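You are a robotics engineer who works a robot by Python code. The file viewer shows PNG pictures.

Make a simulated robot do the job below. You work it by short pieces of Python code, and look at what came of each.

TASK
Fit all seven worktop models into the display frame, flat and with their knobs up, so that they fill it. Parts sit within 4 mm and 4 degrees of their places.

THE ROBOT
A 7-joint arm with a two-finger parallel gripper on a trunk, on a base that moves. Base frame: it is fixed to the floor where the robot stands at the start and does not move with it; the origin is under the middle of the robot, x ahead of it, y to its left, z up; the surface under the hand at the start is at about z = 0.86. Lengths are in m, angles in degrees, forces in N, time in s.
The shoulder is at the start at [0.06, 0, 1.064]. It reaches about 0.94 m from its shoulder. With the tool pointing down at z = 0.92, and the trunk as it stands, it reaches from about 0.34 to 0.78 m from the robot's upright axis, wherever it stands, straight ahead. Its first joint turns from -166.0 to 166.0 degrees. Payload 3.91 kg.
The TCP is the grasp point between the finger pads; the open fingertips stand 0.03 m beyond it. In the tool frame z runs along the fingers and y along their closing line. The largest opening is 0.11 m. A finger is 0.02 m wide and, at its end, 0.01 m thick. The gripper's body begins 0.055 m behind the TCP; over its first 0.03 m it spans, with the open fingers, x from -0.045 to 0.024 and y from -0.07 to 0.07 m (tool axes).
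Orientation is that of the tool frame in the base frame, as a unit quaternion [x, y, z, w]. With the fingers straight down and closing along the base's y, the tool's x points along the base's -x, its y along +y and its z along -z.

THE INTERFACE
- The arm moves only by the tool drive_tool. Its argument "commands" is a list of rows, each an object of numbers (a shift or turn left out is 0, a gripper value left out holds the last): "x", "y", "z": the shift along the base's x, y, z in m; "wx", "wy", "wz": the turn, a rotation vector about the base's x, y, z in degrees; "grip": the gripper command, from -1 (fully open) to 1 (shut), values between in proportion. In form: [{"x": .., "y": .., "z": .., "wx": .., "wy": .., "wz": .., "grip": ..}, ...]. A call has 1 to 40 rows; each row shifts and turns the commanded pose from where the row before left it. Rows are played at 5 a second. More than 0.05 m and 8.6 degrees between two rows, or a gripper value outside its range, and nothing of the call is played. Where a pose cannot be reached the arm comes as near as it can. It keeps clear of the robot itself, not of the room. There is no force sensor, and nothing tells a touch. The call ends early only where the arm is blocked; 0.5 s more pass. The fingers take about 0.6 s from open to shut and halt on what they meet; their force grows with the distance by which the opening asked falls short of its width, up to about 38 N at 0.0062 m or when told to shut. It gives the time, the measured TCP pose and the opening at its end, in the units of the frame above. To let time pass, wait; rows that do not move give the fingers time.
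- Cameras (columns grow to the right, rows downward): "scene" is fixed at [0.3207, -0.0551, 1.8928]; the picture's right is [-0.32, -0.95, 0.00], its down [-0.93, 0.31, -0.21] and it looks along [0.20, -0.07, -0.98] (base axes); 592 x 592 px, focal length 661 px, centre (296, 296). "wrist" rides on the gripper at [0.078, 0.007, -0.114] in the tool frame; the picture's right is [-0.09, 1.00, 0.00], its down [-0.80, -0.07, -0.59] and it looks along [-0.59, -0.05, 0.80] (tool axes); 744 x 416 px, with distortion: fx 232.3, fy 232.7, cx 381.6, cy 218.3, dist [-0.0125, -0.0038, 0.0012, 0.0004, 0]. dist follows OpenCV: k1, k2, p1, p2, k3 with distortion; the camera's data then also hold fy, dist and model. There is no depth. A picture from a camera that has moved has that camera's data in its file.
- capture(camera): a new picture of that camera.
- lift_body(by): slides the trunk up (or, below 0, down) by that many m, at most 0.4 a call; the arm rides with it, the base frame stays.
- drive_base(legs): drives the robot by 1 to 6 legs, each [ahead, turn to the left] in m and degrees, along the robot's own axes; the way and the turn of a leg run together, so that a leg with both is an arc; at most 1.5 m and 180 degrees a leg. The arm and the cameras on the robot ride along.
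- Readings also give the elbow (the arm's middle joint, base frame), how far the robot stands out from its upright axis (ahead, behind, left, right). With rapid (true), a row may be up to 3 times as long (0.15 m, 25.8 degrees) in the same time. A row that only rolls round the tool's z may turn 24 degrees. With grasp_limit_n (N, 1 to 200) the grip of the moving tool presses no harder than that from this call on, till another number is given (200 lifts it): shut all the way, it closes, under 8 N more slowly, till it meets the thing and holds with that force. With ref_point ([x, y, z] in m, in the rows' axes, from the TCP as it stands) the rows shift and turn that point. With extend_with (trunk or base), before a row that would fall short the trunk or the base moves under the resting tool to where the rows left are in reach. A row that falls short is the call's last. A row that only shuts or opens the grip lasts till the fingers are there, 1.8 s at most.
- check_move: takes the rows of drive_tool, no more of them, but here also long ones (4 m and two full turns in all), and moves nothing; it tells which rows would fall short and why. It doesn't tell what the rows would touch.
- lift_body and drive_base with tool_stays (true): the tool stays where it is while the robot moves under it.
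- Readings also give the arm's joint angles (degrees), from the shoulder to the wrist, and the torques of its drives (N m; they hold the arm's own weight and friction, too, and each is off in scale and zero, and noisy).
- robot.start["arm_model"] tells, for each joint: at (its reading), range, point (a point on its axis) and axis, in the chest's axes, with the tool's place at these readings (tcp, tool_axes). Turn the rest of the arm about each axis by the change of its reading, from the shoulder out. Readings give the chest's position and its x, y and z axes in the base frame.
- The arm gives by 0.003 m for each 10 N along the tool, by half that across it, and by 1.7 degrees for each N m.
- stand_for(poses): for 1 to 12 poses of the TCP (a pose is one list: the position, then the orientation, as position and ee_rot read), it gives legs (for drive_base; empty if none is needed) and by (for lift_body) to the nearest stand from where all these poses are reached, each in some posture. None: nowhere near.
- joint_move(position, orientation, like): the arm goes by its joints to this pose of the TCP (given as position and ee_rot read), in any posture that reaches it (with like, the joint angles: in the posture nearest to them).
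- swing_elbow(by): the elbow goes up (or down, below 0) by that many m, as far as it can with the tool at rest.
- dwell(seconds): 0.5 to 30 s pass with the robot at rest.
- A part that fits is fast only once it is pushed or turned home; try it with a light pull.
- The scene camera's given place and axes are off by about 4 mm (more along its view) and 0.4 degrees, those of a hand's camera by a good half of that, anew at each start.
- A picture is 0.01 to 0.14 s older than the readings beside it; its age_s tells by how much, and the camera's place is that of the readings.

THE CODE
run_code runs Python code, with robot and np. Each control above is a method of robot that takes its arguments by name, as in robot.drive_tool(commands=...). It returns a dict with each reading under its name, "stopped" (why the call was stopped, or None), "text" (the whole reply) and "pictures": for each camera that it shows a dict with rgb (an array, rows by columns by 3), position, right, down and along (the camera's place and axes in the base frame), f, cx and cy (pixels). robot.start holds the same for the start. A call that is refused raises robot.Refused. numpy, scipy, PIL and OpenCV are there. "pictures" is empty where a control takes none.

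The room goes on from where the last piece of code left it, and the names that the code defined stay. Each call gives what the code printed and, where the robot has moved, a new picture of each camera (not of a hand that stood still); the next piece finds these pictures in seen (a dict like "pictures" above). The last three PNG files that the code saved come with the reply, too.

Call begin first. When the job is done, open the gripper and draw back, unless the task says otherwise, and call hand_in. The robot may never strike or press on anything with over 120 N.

Request:
begin()

```text
The code runs in /workdir/runs/start0.
time_s: 0.0
position: [0.2343, -0.3833, 1.138]
ee_rot: [0.001, 1.0, -0.001, 0.0]
opening: 0.1102
joint angles: [13.2, 11.9, -59.9, 104.9, 11.0, 69.4, -76.5]
joint torques: [0.17, -7.38, -0.99, -7.09, 0.01, -0.02, -0.05]
elbow: [0.148, -0.0545, 1.4321]
trunk travel left (down, up): [-0.509, 0.101]
robot x, y, heading: [0.0029, 0.0042, 0.2]
stands out: [0.281, 0.25, 0.258, 0.454]
chest position: [0.001, 0.0003, 1.0642]
chest axes: [[1.0, 0.0, 0.0], [0.0, 1.0, 0.0], [0.0, 0.0, 1.0]]
at 0 s; pictures: scene, wrist
```

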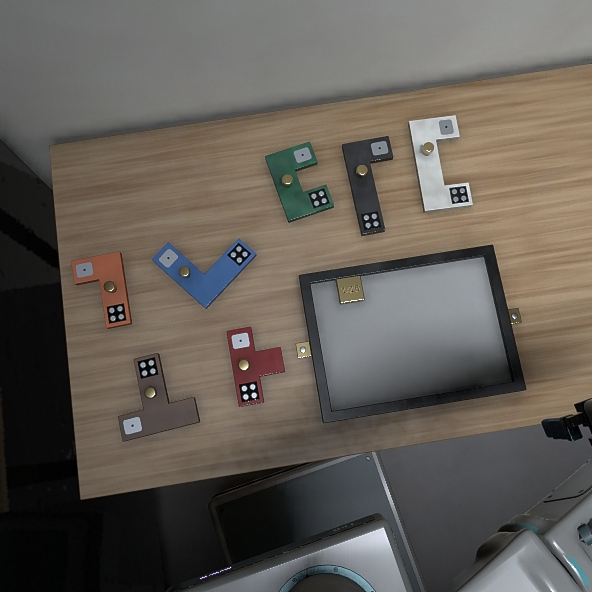

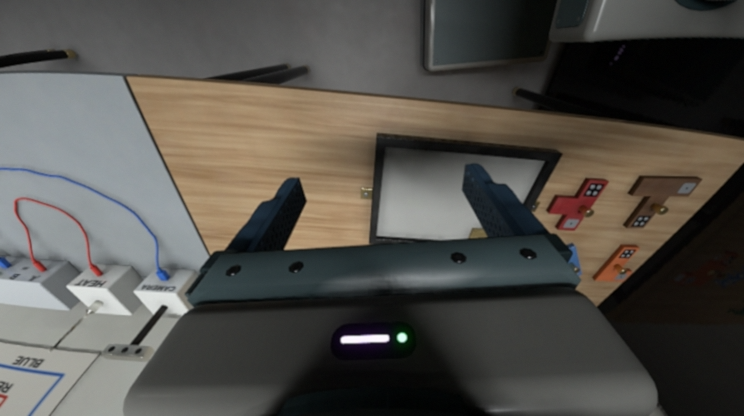

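```python
from PIL import Image
import cv2
print(robot.start.keys())
for k,v in robot.start.items():
    if k!='pictures': print(k, v)
for c,p in robot.start['pictures'].items():
    print(c,{k:v for k,v in p.items() if k!='rgb'})
im=robot.start['pictures']['scene']['rgb']
Image.fromarray(im).save('scene0.png')
Image.fromarray(im[90:460,40:560]).resize((1560,1110),Image.LANCZOS).save('s0big.png')
```

```text
dict_keys(['stopped', 'text', 'time_s', 'position', 'ee_rot', 'opening', 'joint angles', 'joint torques', 'elbow', 'trunk travel left (down, up)', 'robot x, y, heading', 'stands out', 'chest position', 'chest axes', 'pictures', 'arm_model'])
stopped None
text time_s: 0.0
position: [0.2343, -0.3833, 1.138]
ee_rot: [0.001, 1.0, -0.001, 0.0]
opening: 0.1102
joint angles: [13.2, 11.9, -59.9, 104.9, 11.0, 69.4, -76.5]
joint torques: [0.17, -7.38, -0.99, -7.09, 0.01, -0.02, -0.05]
elbow: [0.148, -0.0545, 1.4321]
trunk travel left (down, up): [-0.509, 0.101]
robot x, y, heading: [0.0029, 0.0042, 0.2]
stands out: [0.281, 0.25, 0.258, 0.454]
chest position: [0.001, 0.0003, 1.0642]
chest axes: [[1.0, 0.0, 0.0], [0.0, 1.0, 0.0], [0.0, 0.0, 1.0]]
time_s 0.0
position [0.2343, -0.3833, 1.138]
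ee_rot [0.001, 1.0, -0.001, 0.0]
opening 0.1102
joint angles [13.2, 11.9, -59.9, 104.9, 11.0, 69.4, -76.5]
joint torques [0.17, -7.38, -0.99, -7.09, 0.01, -0.02, -0.05]
elbow [0.148, -0.0545, 1.4321]
trunk travel left (down, up) [-0.509, 0.101]
robot x, y, heading [0.0029, 0.0042, 0.2]
stands out [0.281, 0.25, 0.258, 0.454]
chest position [0.001, 0.0003, 1.0642]
chest axes [[1.0, 0.0, 0.0], [0.0, 1.0, 0.0], [0.0, 0.0, 1.0]]
arm_model {'at': [13.17, 11.92, -59.92, 104.85, 11.01, 69.45, -76.46], 'range': [[-164.0, 164.0], [-84.0, 118.0], [-147.0, 147.0], [2.0, 147.0], [-164.0, 164.0], [-115.0, 115.0], [-172.0, 172.0]], 'point': [[0.06, 0.0, -0.1599], [0.06, 0.0, 0.0001], [0.0829, -0.0053, 0.1116], [0.147, -0.0539, 0.368], [0.1816, -0.1668, 0.3634], [0.2338, -0.3835, 0.2799], [0.2338, -0.3835, 0.2099]], 'axis': [[0.0, 0.0, -1.0], [0.2279, 0.9737, 0.0], [0.2011, -0.047, 0.9784], [0.9386, 0.295, -0.1787], [0.2194, -0.9104, -0.3508], [0.9722, 0.2342, 0.0001], [0.0001, -0.0002, -1.0]], 'slides': [False, False, False, False, False, False, False], 'tcp': [0.2339, -0.3836, 0.0749], 'tool_axes': [[-1.0, -0.0002, -0.0001], [-0.0002, 1.0, -0.0002], [0.0001, -0.0002, -1.0]]}
scene {'position': array([ 0.3207, -0.0551,  1.8928]), 'right': array([-0.32  , -0.9474,  0.    ]), 'down': array([-0.9267,  0.313 , -0.208 ]), 'along': array([ 0.197 , -0.0665, -0.9781]), 'f': 660.8, 'cx': 296.0, 'cy': 296.0, 'age_s': 0.051}
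wrist {'position': array([ 0.1567, -0.3764,  1.2532]), 'right': array([8.790e-02, 9.961e-01, 6.000e-04]), 'down': array([ 0.8007, -0.071 ,  0.5948]), 'along': array([ 0.5926, -0.0519, -0.8038]), 'f': 232.3, 'cx': 381.6, 'cy': 218.3, 'fy': 232.7, 'dist': array([-0.0125, -0.0038,  0.0012,  0.0004,  0.    ]), 'model': 'radial', 'age_s': 0.027}
at 0 s; pictures: scene0.png, s0big.png
```

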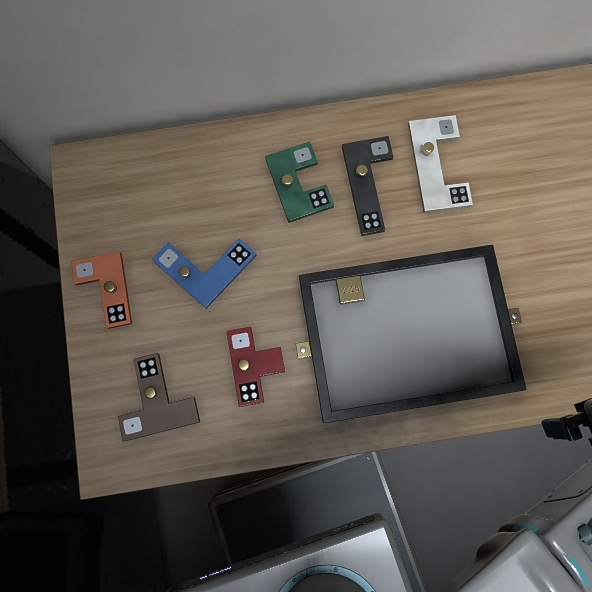

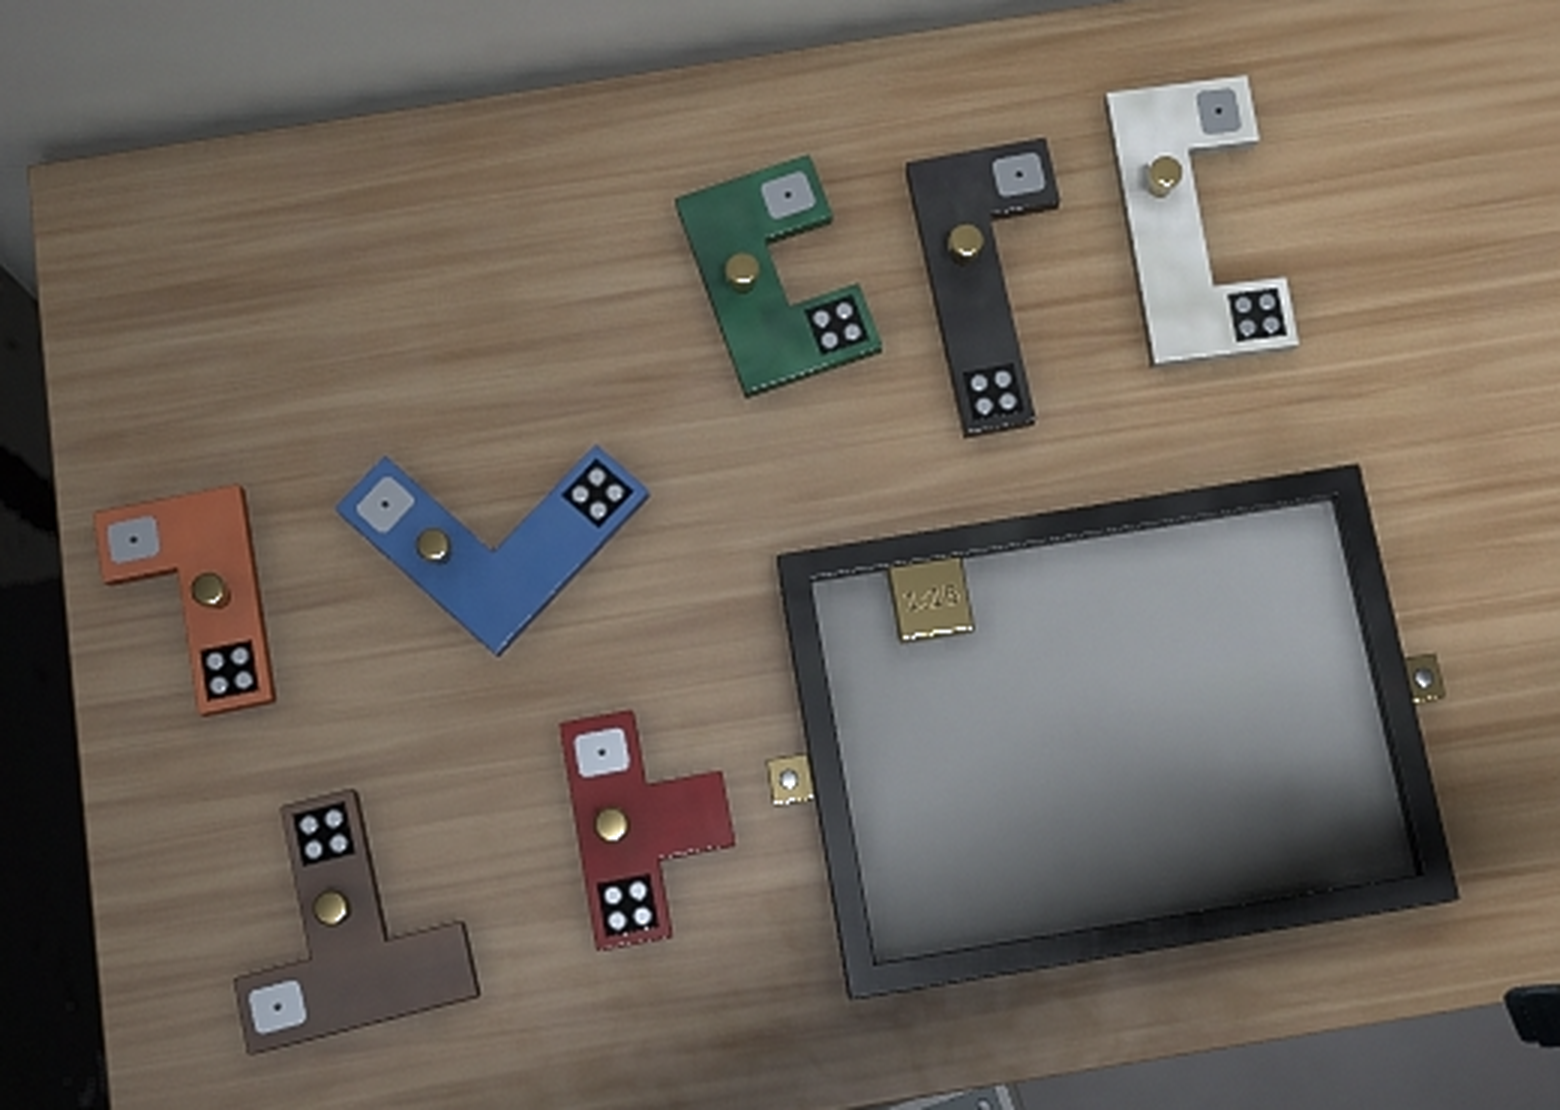

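```python
from scipy.spatial.transform import Rotation as Rot
def proj(p,P):
    P=np.asarray(P,float); d=P-p['position']
    x=d@p['right']; y=d@p['down']; z=d@p['along']
    x=x/z;y=y/z
    if 'dist' in p and p['dist'] is not None:
        k1,k2,p1,p2,k3=p['dist']; r2=x*x+y*y
        f=1+k1*r2+k2*r2*r2+k3*r2**3
        x,y=x*f+2*p1*x*y+p2*(r2+2*x*x), y*f+p1*(r2+2*y*y)+2*p2*x*y
    return np.stack([p['cx']+p['f']*x,p['cy']+p.get('fy',p['f'])*y],-1)
def ray(p,uv):
    uv=np.asarray(uv,float).reshape(-1,2)
    if 'dist' in p:
        K=np.array([[p['f'],0,p['cx']],[0,p['fy'],p['cy']],[0,0,1]])
        n=cv2.undistortPoints(uv.reshape(-1,1,2),K,np.array(p['dist'])).reshape(-1,2)
    else: n=(uv-[p['cx'],p['cy']])/p['f']
    return n[:,:1]*p['right']+n[:,1:]*p['down']+p['along']
def unproj(p,uv,z):
    r=ray(p,uv); t=(z-p['position'][2])/r[:,2]
    return p['position']+r*t[:,None]
def rect(p,xr,yr,z,res=0.0005,grid=0.05,interp=cv2.INTER_CUBIC):
    # picture up = +x, left = +y
    xs=np.arange(xr[1],xr[0],-res); ys=np.arange(yr[1],yr[0],-res)
    X,Y=np.meshgrid(xs,ys,indexing='ij')
    uv=proj(p,np.stack([X,Y,np.full_like(X,z)],-1)).astype(np.float32)
    o=cv2.remap(p['rgb'],uv[...,0],uv[...,1],interp)
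    if grid:
        o=o.copy()
        for x in np.arange(np.ceil(xr[0]/grid)*grid,xr[1],grid):
            r=int(round((xr[1]-x)/res)); cv2.line(o,(0,r),(12,r),(255,255,0),1); cv2.putText(o,'%.2f'%x,(14,r+4),0,0.45,(255,255,0),1)
        for y in np.arange(np.ceil(yr[0]/grid)*grid,yr[1],grid):
            c=int(round((yr[1]-y)/res)); cv2.line(o,(c,0),(c,12),(255,255,0),1); cv2.putText(o,'%.2f'%y,(c-15,26),0,0.45,(255,255,0),1)
    return o
S0=robot.start['pictures']['scene']
Image.fromarray(rect(S0,(0.2,0.85),(-0.5,0.4),0.87,0.0006)).save('r.png')
f=np.array([[810,578],[1337,495],[1424,874],[875,963]])/3+[40,90]-1/3
P=unproj(S0,f,0.875);print(P, np.linalg.norm(P-np.roll(P,1,0),axis=1))
```

```text
[[ 0.53971636 -0.15185034  0.875     ]
 [ 0.49289648 -0.43215587  0.875     ]
 [ 0.29240649 -0.39873677  0.875     ]
 [ 0.33984977 -0.11816749  0.875     ]] [0.20268494 0.28418883 0.20325617 0.28455225]
at 0 s; pictures: r.png
```

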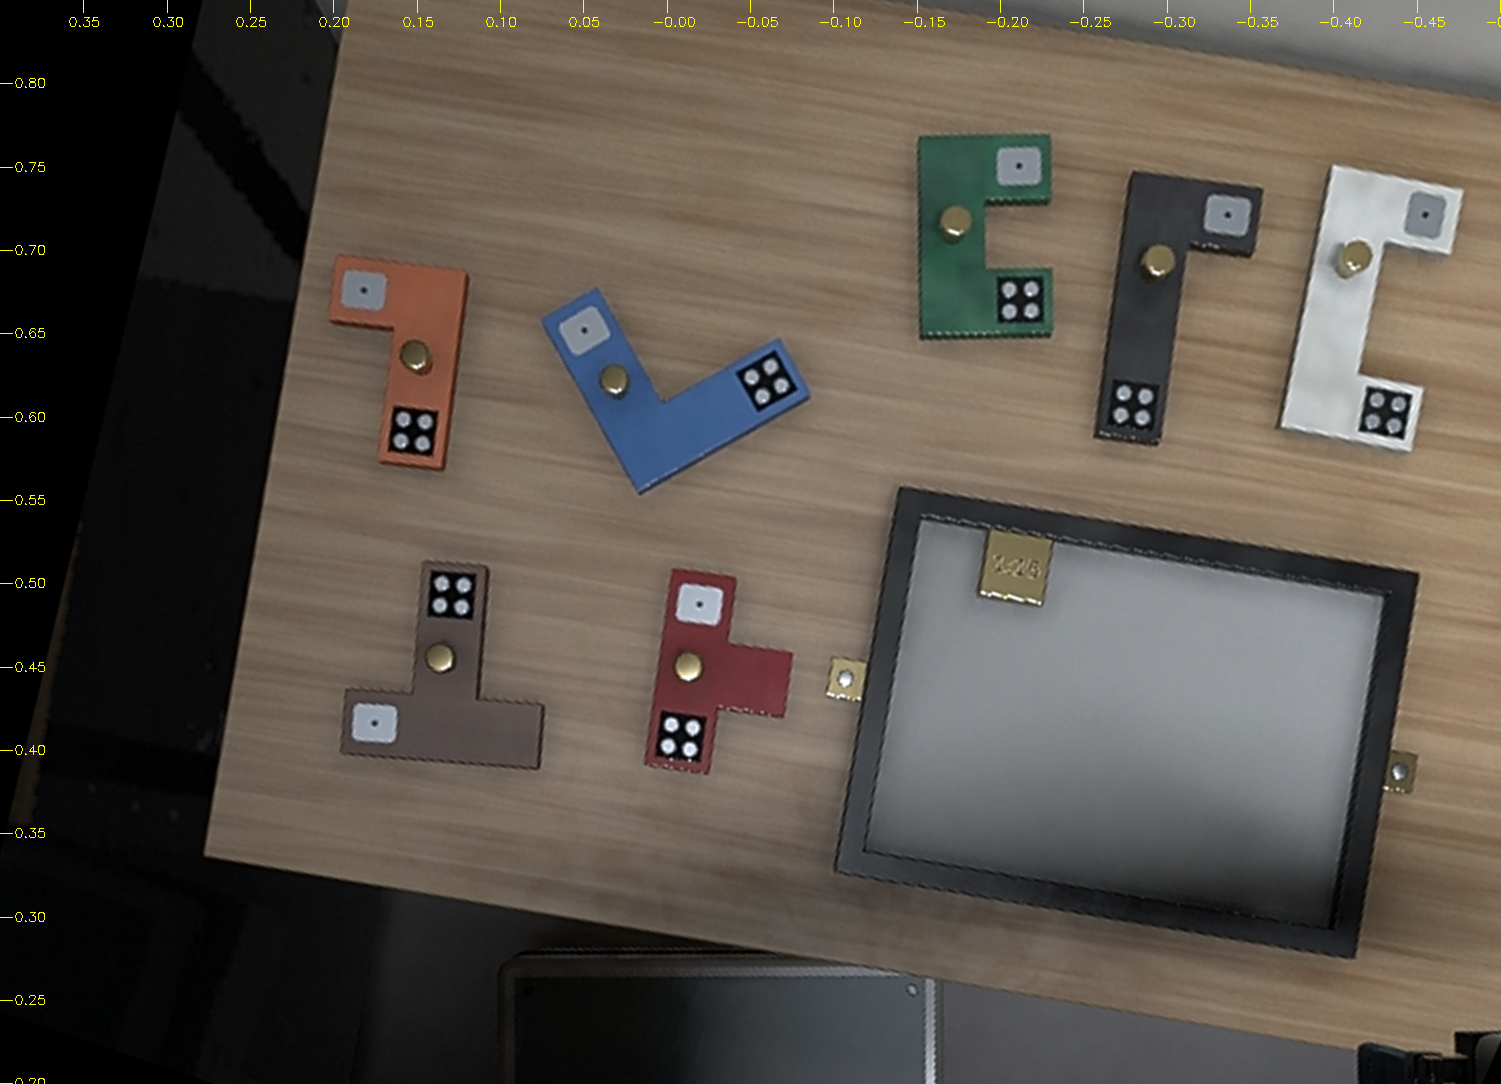

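```python
PCS={'green':([(0,0),(0,1),(1,0),(2,0),(2,1)],(1,0)),
'dark':([(0,0),(0,1),(1,0),(2,0),(3,0)],(1,0)),
'white':([(0,0),(0,1),(1,0),(2,0),(3,0),(3,1)],(1,0)),
'orange':([(0,0),(0,1),(1,1),(2,1)],(1,1)),
'blue':([(0,0),(1,0),(2,0),(2,1),(2,2)],(1,0)),
'red':([(0,0),(1,0),(2,0),(1,1)],(1,0)),
'brown':([(0,1),(1,1),(2,0),(2,1),(2,2)],(1,1))}
def rot(c,k):
    r,cc=c
    for _ in range(k): r,cc=-cc,r   # CCW seen from above
    return r,cc
pl={}
for n,(cs,kn) in PCS.items():
    pl[n]=[]
    for k in range(4):
        rel=[rot((a-kn[0],b-kn[1]),k) for a,b in cs]
        for r in range(5):
            for c in range(7):
                s=frozenset((r+a,c+b) for a,b in rel)
                if all(0<=a<5 and 0<=b<7 and (a,b)!=(0,1) for a,b in s): pl[n].append((s,k,(r,c)))
sols=[]
def solve(free,left,acc):
    if not left: sols.append(dict(acc));return
    c=min(free)
    for n in left:
        for s,k,kn in pl[n]:
            if c in s and s<=free: solve(free-s,left-{n},acc+[(n,(s,k,kn))])
solve(frozenset((a,b) for a in range(5) for b in range(7))-{(0,1)},frozenset(PCS),[])
print(len(sols))
L={'green':'g','dark':'d','white':'w','orange':'o','blue':'b','red':'r','brown':'n'}
for so in sols:
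    G=[['#']*7 for _ in range(5)]
    for n,(s,k,kn) in so.items():
        for a,b in s:G[a][b]=L[n]
        G[kn[0]][kn[1]]=L[n].upper()
    print('\n'.join(' '.join(r) for r in G)); print({n:(v[1]*90,v[2]) for n,v in so.items()})
```

```text
1
o # n n n r d
O g g N r R d
o o G n b r D
w g g w B d d
w W w w b b b
{'orange': (180, (1, 0)), 'brown': (180, (1, 3)), 'red': (180, (1, 5)), 'dark': (180, (2, 6)), 'green': (180, (2, 2)), 'blue': (0, (3, 4)), 'white': (90, (4, 1))}
at 0 s; pictures: none, as the robot has not moved
```

```python
def Rdown(yaw): # yaw 0: camera on the robot's side (tool x = -base x)
    return Rot.from_euler('z',yaw,degrees=True)*Rot.from_quat([0,1,0,0])
def yaw_of(q):
    m=Rot.from_quat(q).as_matrix(); return np.degrees(np.arctan2(-m[1,0],-m[0,0]))
ST={k:robot.start[k] for k in robot.start if k not in('pictures',)}
def chk(pos,yaw):
    d=np.array(pos)-ST['position']; dy=yaw-yaw_of(ST['ee_rot'])
    r=robot.check_move(commands=[dict(x=d[0],y=d[1],z=d[2],wz=dy)])
    return r['text']
kn0={'green':(0.715,-0.173),'dark':(0.690,-0.293),'white':(0.692,-0.411),'orange':(0.634,0.150),'blue':(0.62,0.031),'red':(0.45,-0.013),'brown':(0.455,0.135)}
for n in ['white','dark','green']:
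    for yaw in (-90,0,90):
        print(n,yaw,chk([*kn0[n],0.91],yaw))
print(robot.stand_for(poses=[[*kn0[n],0.91,0,1,0,0] for n in kn0]+[[0.35,-0.18,0.91,0,1,0,0]]))
```

```text
white -90 would fall short: row 1 (row 1: the arm is stretched; short by 0.028 m and 5.0 degrees; no clear posture reaches the last pose from here; it does with the base 0.1 m ahead and 0.0 to the left; it does with the tool turned by [0.0, -30.0, 0.0] degrees about the base axes; with extend_with the robot looks for a place from which the rows are in reach)
white 0 would fall short: row 1 (row 1: the arm is stretched; short by 0.028 m and 0.0 degrees; no clear posture reaches the last pose from here; it does with the base 0.1 m ahead and 0.0 to the left; it does with the tool turned by [0.0, -30.0, 0.0] degrees about the base axes; with extend_with the robot looks for a place from which the rows are in reach)
white 90 would fall short: row 1 (row 1: the arm is stretched; short by 0.028 m and 5.0 degrees; no clear posture reaches the last pose from here; it does with the base 0.1 m ahead and 0.0 to the left; it does with the tool turned by [0.0, -30.0, 0.0] degrees about the base axes; with extend_with the robot looks for a place from which the rows are in reach)
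dark -90 every row is in reach
dark 0 every row is in reach
dark 90 every row is in reach
green -90 every row is in reach
green 0 every row is in reach
green 90 every row is in reach
{'stopped': None, 'text': 'legs: [[0.0, -45.0], [0.2121, 0.0], [0.0, 45.0]]\nby: -0.2', 'legs': [[0.0, -45.0], [0.2121, 0.0], [0.0, 45.0]], 'by': -0.2, 'pictures': {}}
at 0 s; pictures: scene, wrist
```

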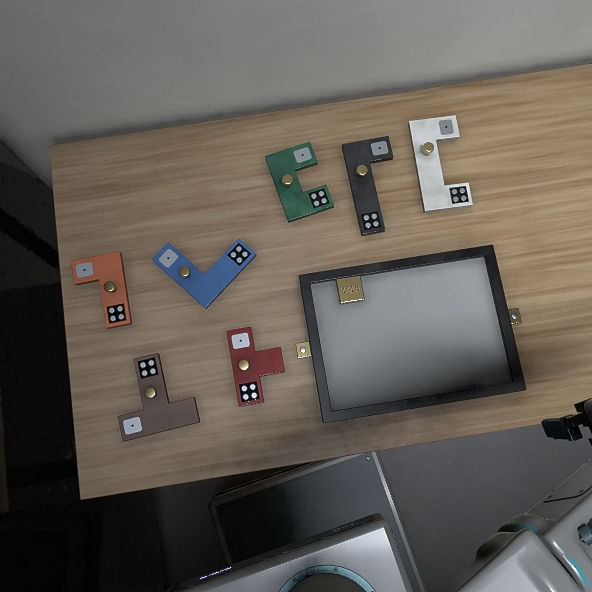

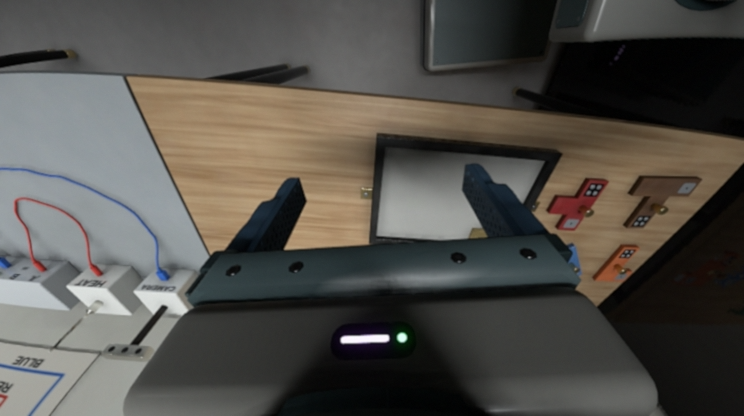

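```python
import pickle
LOG=[]
def upd(r):
    for k in r:
        if k not in('pictures','text'): ST[k]=r[k]
    return r
def show():
    print('pos',ST['position'],'yaw %.2f'%yaw_of(ST['ee_rot']),'q',ST['ee_rot'],'open',ST['opening'],'J',ST['joint angles'],'elbow',ST['elbow'],'chest',ST['chest position'],'stop',ST['stopped'])
CMD={'p':np.array(ST['position'],float),'R':Rot.from_quat(ST['ee_rot']),'yaw':yaw_of(ST['ee_rot'])}
def rows_to(p,yaw,step=0.03,astep=7.5,tilt=None,base=None):
    b=base or CMD
    p=np.array(p,float); d=p-b['p']
    Rt=Rdown(yaw) if tilt is None else Rot.from_rotvec(tilt,degrees=True)*Rdown(yaw)
    dy=yaw-b['yaw']
    n=int(max(1,np.ceil(np.linalg.norm(d)/step),np.ceil(abs(dy)/astep)))
    Rmid=Rot.from_euler('z',dy,degrees=True)*b['R']
    corr=(Rt*Rmid.inv()).as_rotvec(degrees=True)
    n=int(max(n,np.ceil((abs(dy)+np.linalg.norm(corr))/astep)))
    rows=[];Rp=b['R']
    for i in range(1,n+1):
        Ri=Rot.from_rotvec(corr*i/n,degrees=True)*Rot.from_euler('z',dy*i/n,degrees=True)*b['R']
        w=(Ri*Rp.inv()).as_rotvec(degrees=True);Rp=Ri
        rows.append(dict(x=d[0]/n,y=d[1]/n,z=d[2]/n,wx=w[0],wy=w[1],wz=w[2]))
    return rows,{'p':p,'R':Rt,'yaw':yaw}
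def sync():
    y=yaw_of(ST['ee_rot']); y+=360*np.round((CMD['yaw']-y)/360)
    CMD.update(p=np.array(ST['position'],float),R=Rot.from_quat(ST['ee_rot']),yaw=y)
def go(p=None,yaw=None,step=0.03,astep=7.5,tilt=None,grip=None,quiet=False,**kw):
    if p is None:p=CMD['p']
    if yaw is None:yaw=CMD['yaw']
    rows,new=rows_to(p,yaw,step,astep,tilt)
    if grip is not None: rows[0]['grip']=grip
    for i in range(0,len(rows),40):
        c=robot.check_move(commands=rows[i:i+40])['text']
        if 'every row' not in c: raise RuntimeError(c)
        r=upd(robot.drive_tool(commands=rows[i:i+40],**kw))
        if r['stopped']:
            print(r['text']); sync(); raise RuntimeError('stopped')
    CMD.update(new)
    if not quiet: show()
    return r
def snap(cam='wrist',tag=''):
    r=robot.capture(camera=cam); p=dict(r['pictures'][cam])
    if 'position' in r: upd(r)
    p['tcp']=np.array(ST['position']);p['q']=np.array(ST['ee_rot']);p['cmd']=dict(CMD);p['tag']=tag;p['cam']=cam;p['J']=ST['joint angles'];p['opening']=ST['opening']
    LOG.append(p); return p
r=go([0.46,-0.28,1.10],0)
r=go([0.46,-0.28,1.02],0)
print(r['text'], r['pictures'].keys())
p=snap(); print({k:v for k,v in p.items() if k!='rgb'})
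```

```text
pos [0.4608, -0.2779, 1.1002] yaw -0.11 q [0.001, 1.0, -0.001, -0.001] open 0.1102 J [-2.6, 24.2, -49.4, 96.4, 19.5, 68.5, -51.5] elbow [0.2392, -0.0216, 1.4006] chest [0.0007, -0.0011, 1.064] stop None
pos [0.4585, -0.2807, 1.0229] yaw -0.11 q [0.001, 1.0, -0.001, 0.0] open 0.1102 J [0.0, 29.8, -46.6, 102.8, 25.1, 58.4, -56.4] elbow [0.2714, -0.0263, 1.3799] chest [0.0009, -0.0011, 1.0635] stop None
time_s: 3.4
position: [0.4585, -0.2807, 1.0229]
ee_rot: [0.001, 1.0, -0.001, 0.0]
opening: 0.1102
joint angles: [0.0, 29.8, -46.6, 102.8, 25.1, 58.4, -56.4]
joint torques: [-0.18, -13.51, -3.34, -6.09, -0.11, -0.13, 0.0]
elbow: [0.2714, -0.0263, 1.3799]
joints allow a turn about the tool's z of: [260.0, -130.0]
trunk travel left (down, up): [-0.509, 0.101]
robot x, y, heading: [0.0029, 0.0042, 0.2]
stands out: [0.515, 0.25, 0.258, 0.352]
chest position: [0.0009, -0.0011, 1.0635]
chest axes: [[1.0, 0.0, 0.0], [0.0, 1.0, 0.0], [0.0, 0.0, 1.0]] dict_keys([])
{'position': array([ 0.3812, -0.2761,  1.1349]), 'right': array([0.0857, 0.9963, 0.0013]), 'down': array([ 0.8027, -0.0698,  0.5923]), 'along': array([ 0.5902, -0.0497, -0.8057]), 'f': 232.3, 'cx': 381.6, 'cy': 218.3, 'fy': 232.7, 'dist': array([-0.0125, -0.0038,  0.0012,  0.0004,  0.    ]), 'model': 'radial', 'age_s': 0.05, 'tcp': array([ 0.4585, -0.2807,  1.0229]), 'q': array([ 0.001,  1.   , -0.001,  0.   ]), 'cmd': {'p': array([ 0.46, -0.28,  1.02]), 'R': Rotation.from_matrix(array([[-1.,  0.,  0.],
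                            [ 0.,  1.,  0.],
                            [ 0.,  0., -1.]])), 'yaw': 0}, 'tag': '', 'cam': 'wrist', 'J': [0.0, 29.8, -46.6, 102.8, 25.1, 58.4, -56.4], 'opening': 0.1102}
at 3 s; pictures: scene, wrist
```

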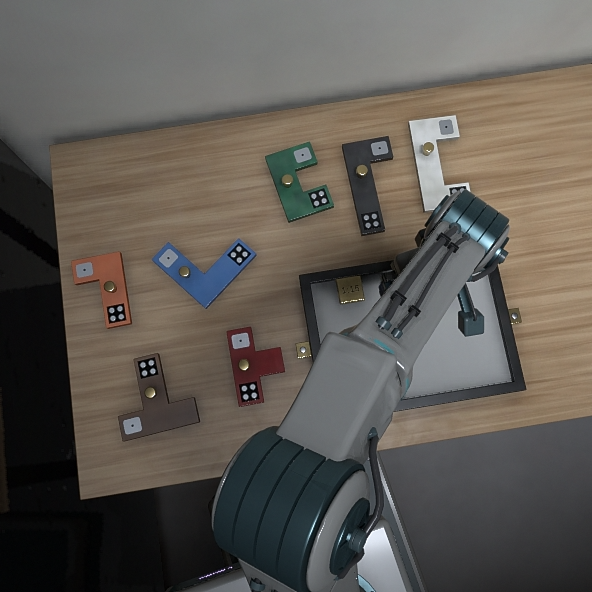

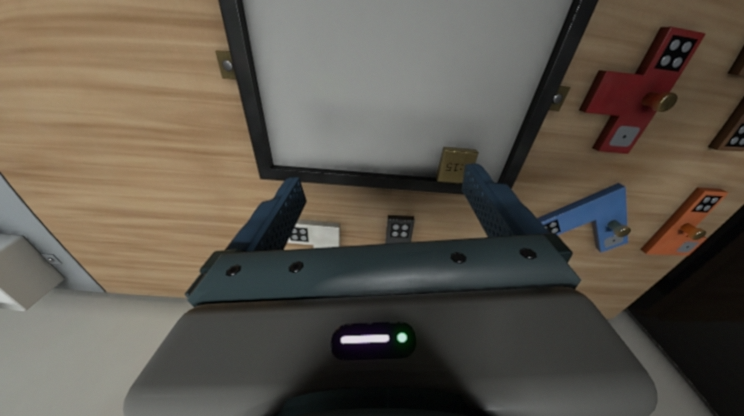

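```python
def brief(p):
    print('cmd',np.round(p['cmd']['p'],4),round(p['cmd']['yaw'],1),'tcp',p['tcp'],'cam',p['position'],'J',p['J'])
for pos,yaw in [([0.40,-0.26,0.99],0),([0.46,-0.13,0.99],0),([0.48,-0.02,0.97],0),([0.48,0.10,0.97],0),([0.65,0.10,0.97],0),([0.65,-0.02,0.97],0)]:
    go(pos,yaw,quiet=True); p=snap(); brief(p)
def sheet(ps,name,cols=2,sc=1):
    ims=[p['rgb'] if isinstance(p,dict) else p for p in ps]
    while len(ims)%cols: ims.append(np.zeros_like(ims[0]))
    o=np.vstack([np.hstack(ims[i:i+cols]) for i in range(0,len(ims),cols)])
    if sc!=1:o=cv2.resize(o,None,fx=sc,fy=sc,interpolation=cv2.INTER_CUBIC)
    Image.fromarray(o).save(name)
sheet(LOG[-6:],'sh.png')
```

```text
cmd [ 0.4  -0.26  0.99] 0 tcp [ 0.3997 -0.2602  0.9916] cam [ 0.3228 -0.2532  1.1061] J [-1.6, 23.9, -47.3, 116.8, 23.4, 48.8, -59.0]
cmd [ 0.46 -0.13  0.99] 0 tcp [ 0.4629 -0.1324  0.9888] cam [ 0.3849 -0.1262  1.1027] J [-20.2, 23.2, -46.0, 117.8, 22.2, 47.9, -38.7]
cmd [ 0.48 -0.02  0.97] 0 tcp [ 0.4809 -0.0195  0.9706] cam [ 0.4034 -0.0131  1.085 ] J [-33.6, 24.5, -43.5, 119.2, 23.7, 45.0, -24.4]
cmd [0.48 0.1  0.97] 0 tcp [0.4799 0.101  0.9706] cam [0.4029 0.1073 1.0846] J [-48.3, 25.5, -42.2, 117.2, 23.6, 45.9, -7.9]
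cmd [0.65 0.1  0.97] 0 tcp [0.6497 0.0994 0.9715] cam [0.5716 0.1053 1.0858] J [-31.6, 46.2, -36.5, 79.9, 28.6, 63.4, -9.4]
cmd [ 0.65 -0.02  0.97] 0 tcp [ 0.6492 -0.0204  0.9701] cam [ 0.5716 -0.0148  1.0838] J [-20.7, 45.2, -37.0, 82.3, 29.0, 62.1, -21.8]
at 12 s; pictures: scene, wrist, sh.png
```

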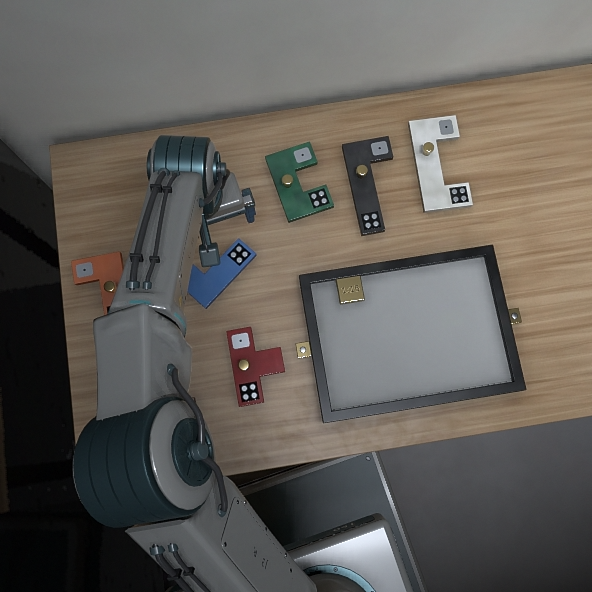

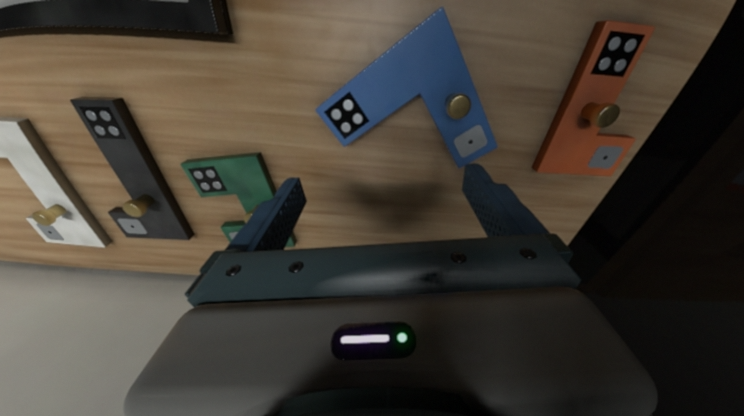

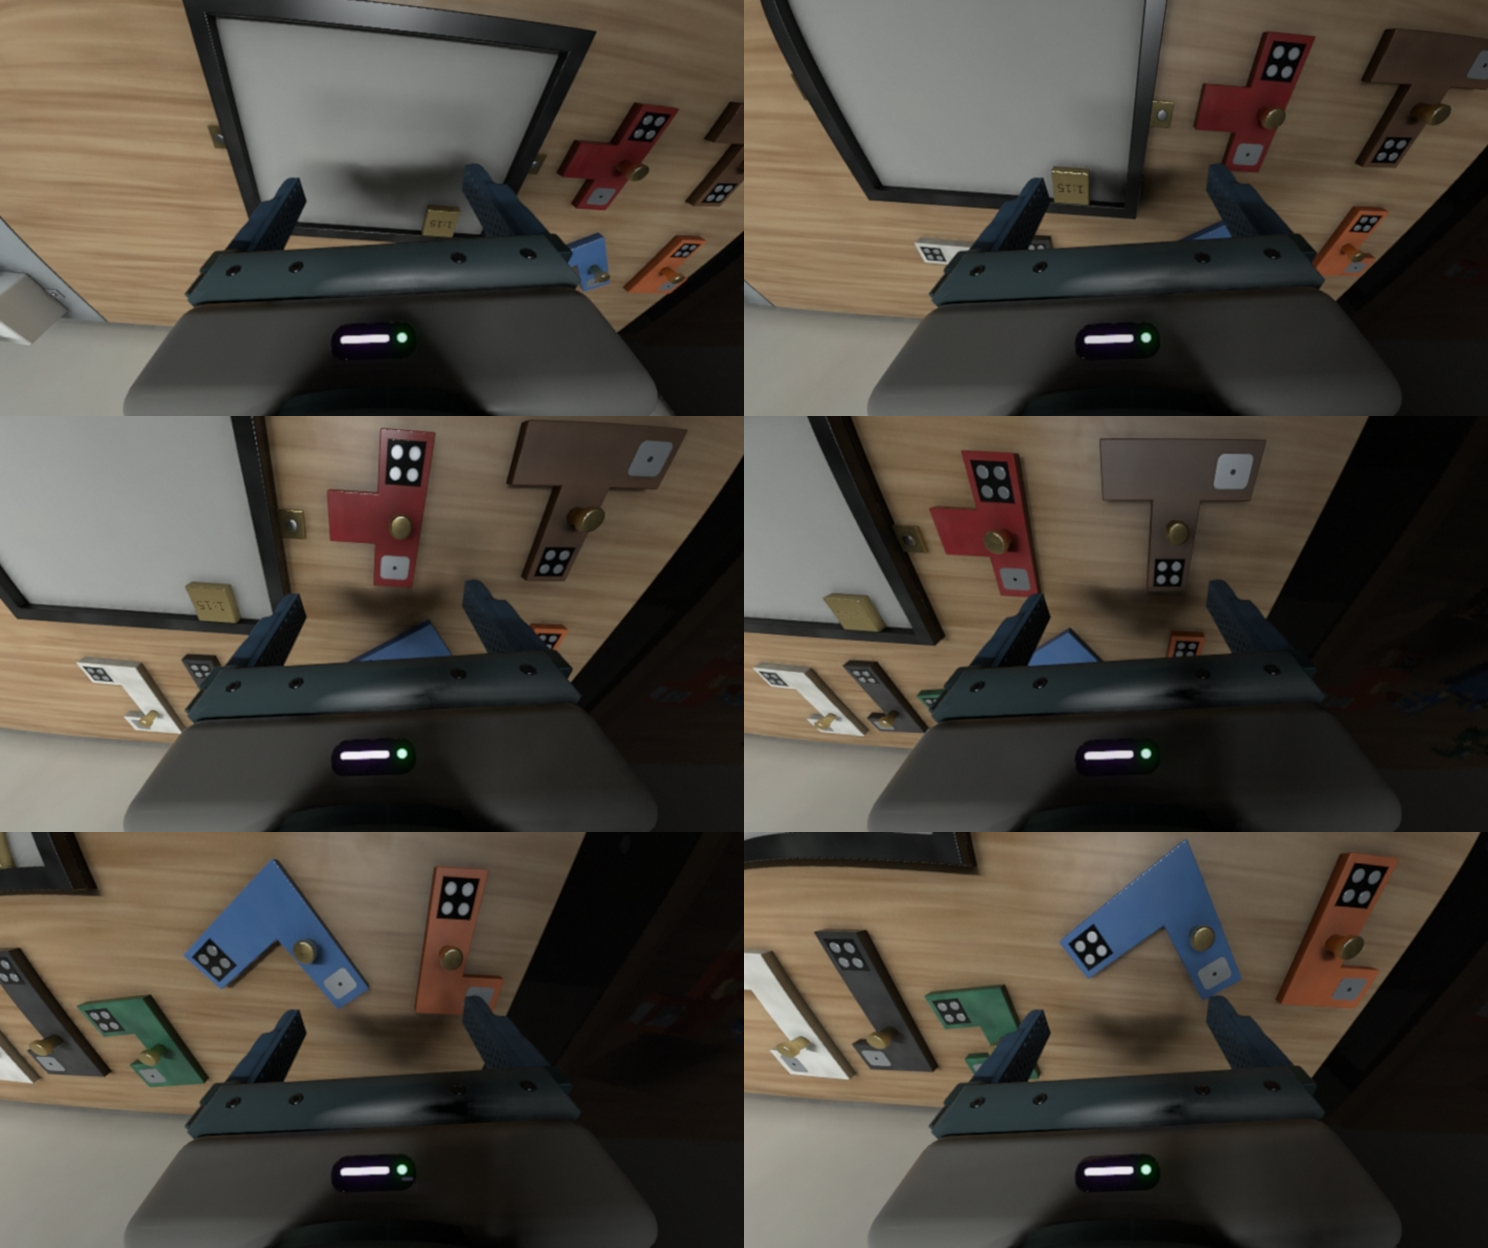

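```python
def look(pos,yaw,**k):
    go(pos,yaw,quiet=True,**k); upd(robot.dwell(seconds=0.6)); p=snap(); brief(p); return p
n0=len(LOG)
for pos,yaw in [([0.72,-0.17,0.97],0),([0.70,-0.32,0.97],0),([0.66,-0.36,0.97],-60),([0.66,-0.22,0.97],-90),([0.62,0.03,0.97],-90),([0.45,0.0,0.97],-90),([0.43,-0.17,0.97],-90),([0.42,-0.32,0.99],-90)]:
    look(pos,yaw)
sheet(LOG[n0:],'sh.png')
```

```text
cmd [ 0.72 -0.17  0.97] 0 tcp [ 0.719  -0.1677  0.9659] cam [ 0.6421 -0.1607  1.0807] J [0.1, 59.7, -34.8, 52.1, 30.6, 75.5, -27.8]
cmd [ 0.7  -0.32  0.97] 0 tcp [ 0.7007 -0.319   0.9693] cam [ 0.6235 -0.3124  1.0838] J [18.7, 68.7, -32.1, 30.4, 29.8, 85.1, -34.4]
cmd [ 0.66 -0.36  0.97] -60 tcp [ 0.66   -0.3597  0.9701] cam [ 0.6271 -0.2891  1.0845] J [17.4, 65.0, -41.5, 42.6, 37.5, 81.5, 15.6]
cmd [ 0.66 -0.22  0.97] -90 tcp [ 0.6609 -0.2187  0.972 ] cam [ 0.6673 -0.1416  1.0847] J [-4.0, 56.3, -48.5, 67.8, 40.9, 72.5, 47.1]
cmd [0.62 0.03 0.97] -90 tcp [0.6193 0.0287 0.9678] cam [0.6265 0.1075 1.0835] J [-35.9, 47.0, -51.8, 89.8, 40.2, 63.2, 64.0]
cmd [0.45 0.   0.97] -90 tcp [4.500e-01 2.000e-04 9.726e-01] cam [0.4555 0.0778 1.0866] J [-52.1, 27.4, -62.6, 124.7, 34.1, 47.1, 57.5]
cmd [ 0.43 -0.17  0.97] -90 tcp [ 0.4318 -0.1685  0.9717] cam [ 0.4376 -0.0909  1.0854] J [-24.3, 29.1, -59.5, 121.6, 34.4, 48.1, 33.4]
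cmd [ 0.42 -0.32  0.99] -90 tcp [ 0.4205 -0.3183  0.9909] cam [ 0.4268 -0.2417  1.1061] J [-0.1, 35.8, -56.2, 106.2, 35.4, 57.4, 18.5]
at 30 s; pictures: scene, wrist, sh.png
```

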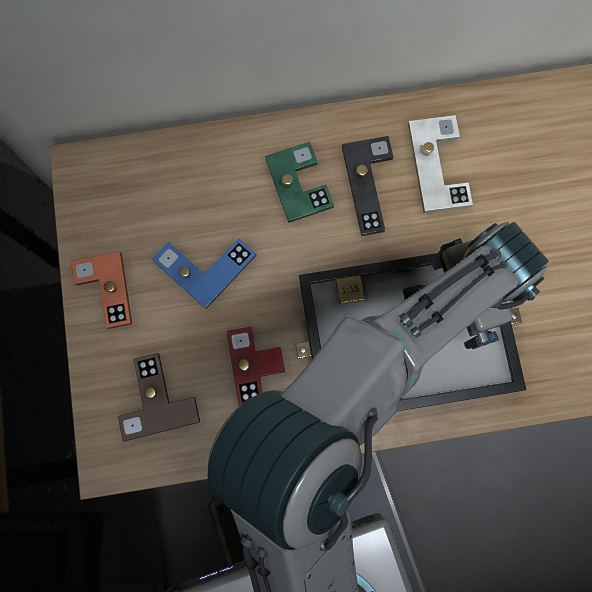

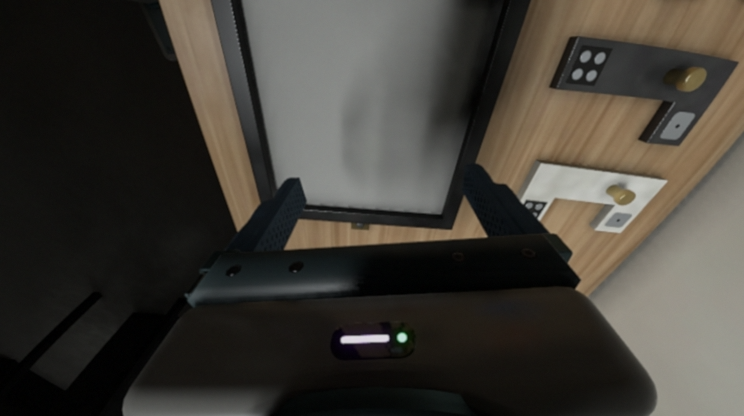

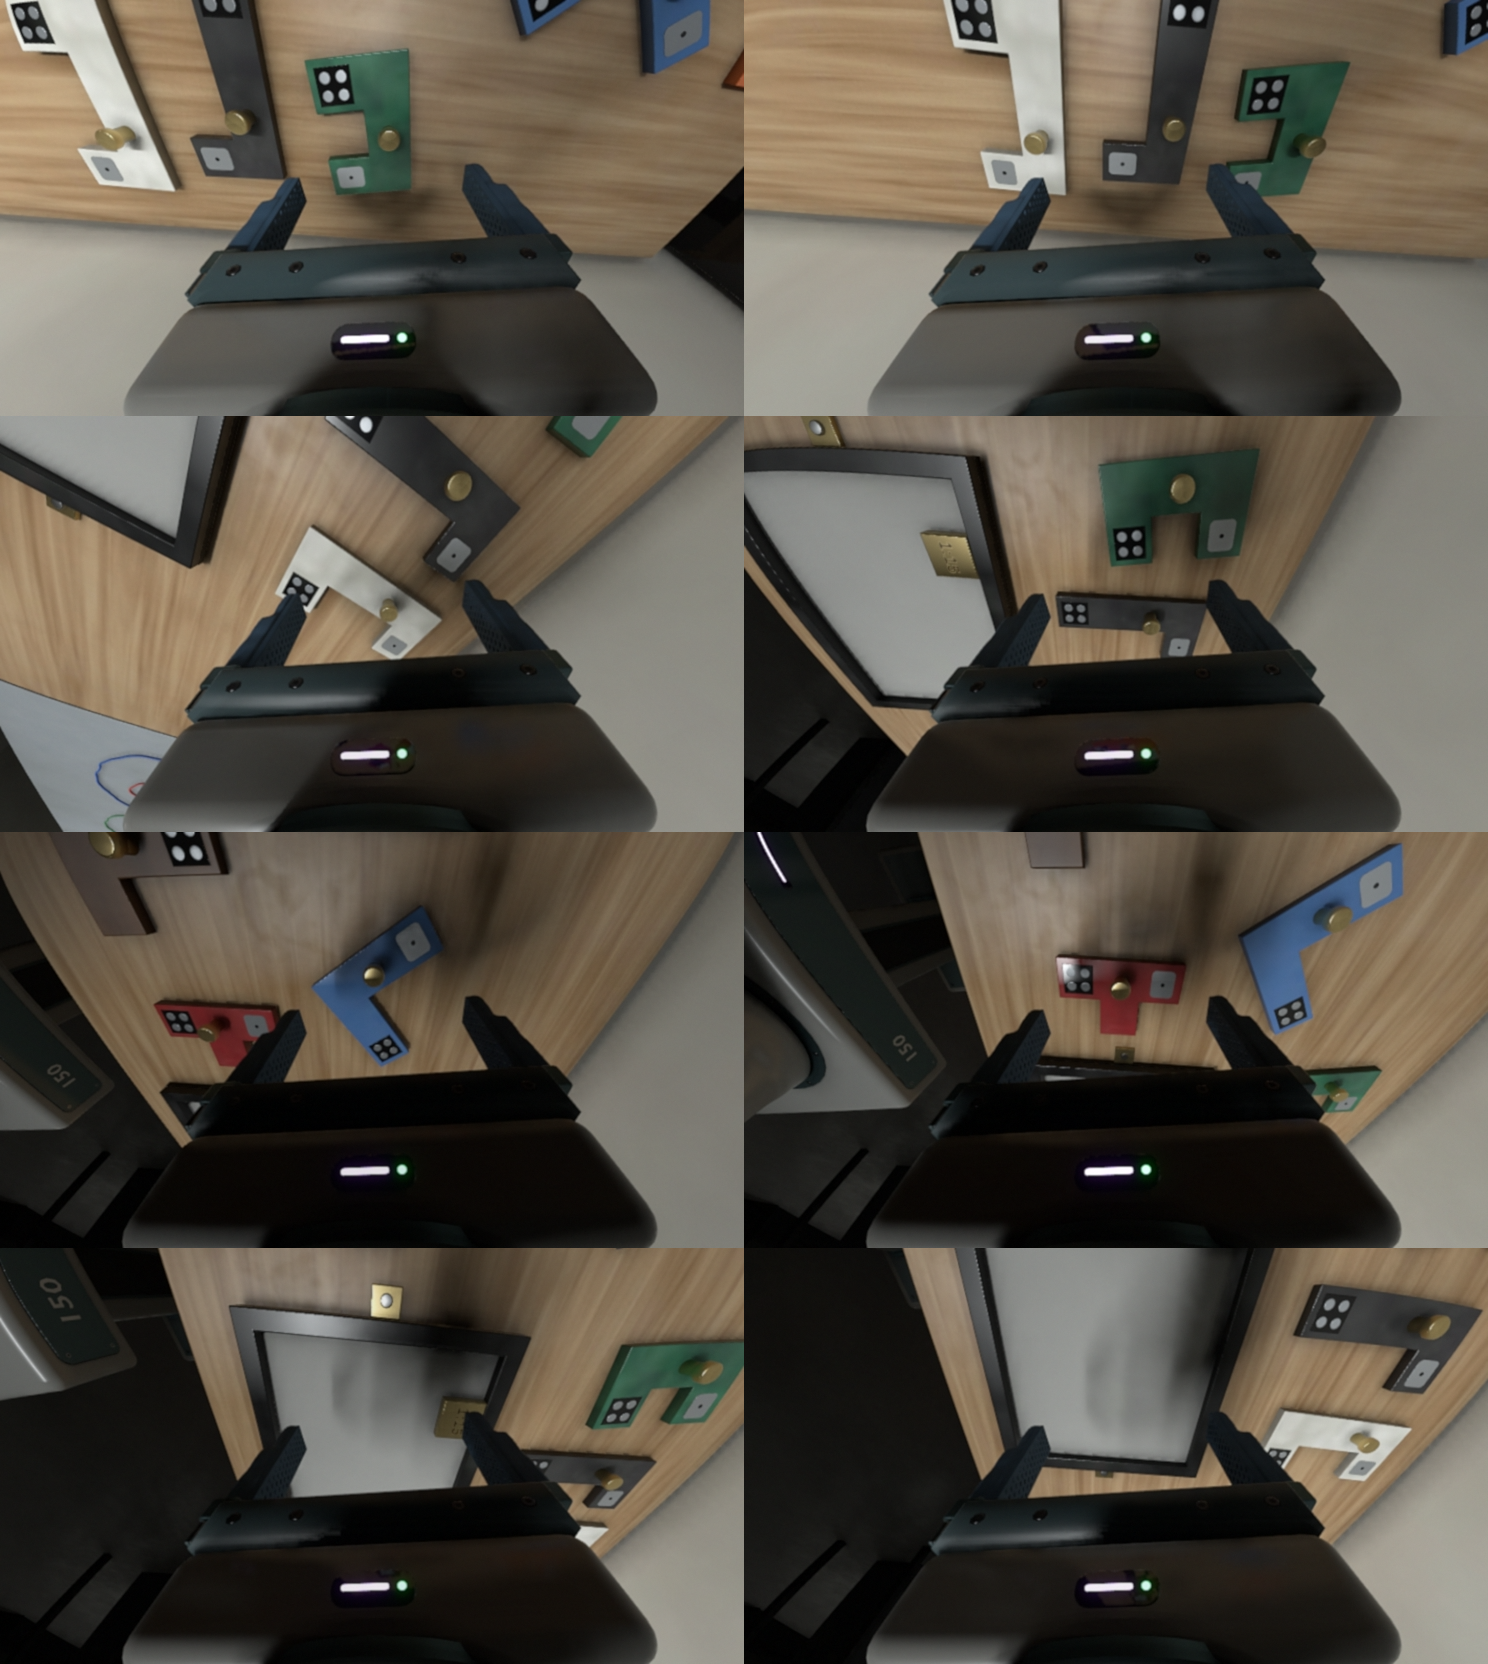

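```python
n0=len(LOG)
for pos,yaw in [([0.42,-0.30,0.98],-180),([0.44,-0.15,0.97],-180),([0.42,-0.01,0.97],-180),([0.56,0.05,0.97],-180),([0.55,0.05,0.97],0),([0.45,0.06,0.97],85),([0.55,-0.06,0.97],80),([0.44,-0.28,0.99],75)]:
    look(pos,yaw)
sheet(LOG[n0:],'sh.png')
```

```text
cmd [ 0.42 -0.3   0.98] -180 tcp [ 0.4221 -0.3002  0.9792] cam [ 0.5002 -0.3063  1.0932] J [-11.7, 48.6, -74.3, 109.3, 52.4, 65.7, 96.6]
cmd [ 0.44 -0.15  0.97] -180 tcp [ 0.4385 -0.1485  0.9687] cam [ 0.5154 -0.1558  1.0833] J [-37.7, 46.3, -79.6, 122.1, 54.1, 61.3, 109.1]
cmd [ 0.42 -0.01  0.97] -180 tcp [ 0.422  -0.0083  0.9693] cam [ 0.4996 -0.0142  1.0825] J [-64.5, 47.5, -86.7, 130.1, 56.4, 62.0, 124.1]
cmd [0.56 0.05 0.97] -180 tcp [0.5589 0.0523 0.9687] cam [0.6374 0.0456 1.0813] J [-54.7, 56.4, -76.4, 103.3, 58.6, 71.3, 140.6]
cmd [0.55 0.05 0.97] 0 tcp [0.5505 0.0516 0.9716] cam [0.4729 0.0578 1.0838] J [-36.3, 33.2, -40.4, 104.9, 27.2, 51.7, -16.9]
cmd [0.45 0.06 0.97] 85 tcp [0.4511 0.0589 0.9695] cam [ 0.4395 -0.0168  1.0828] J [-28.2, 17.4, -22.4, 123.7, 10.2, 40.9, -86.0]
cmd [ 0.55 -0.06  0.97] 80 tcp [ 0.5542 -0.0602  0.9657] cam [ 0.5345 -0.1359  1.0806] J [-11.4, 30.2, -24.0, 104.3, 15.8, 48.7, -100.5]
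cmd [ 0.44 -0.28  0.99] 75 tcp [ 0.4396 -0.2824  0.9894] cam [ 0.4145 -0.3552  1.1031] J [12.3, 26.2, -30.5, 108.0, 17.0, 50.3, -126.4]
at 55 s; pictures: scene, wrist, sh.png
```

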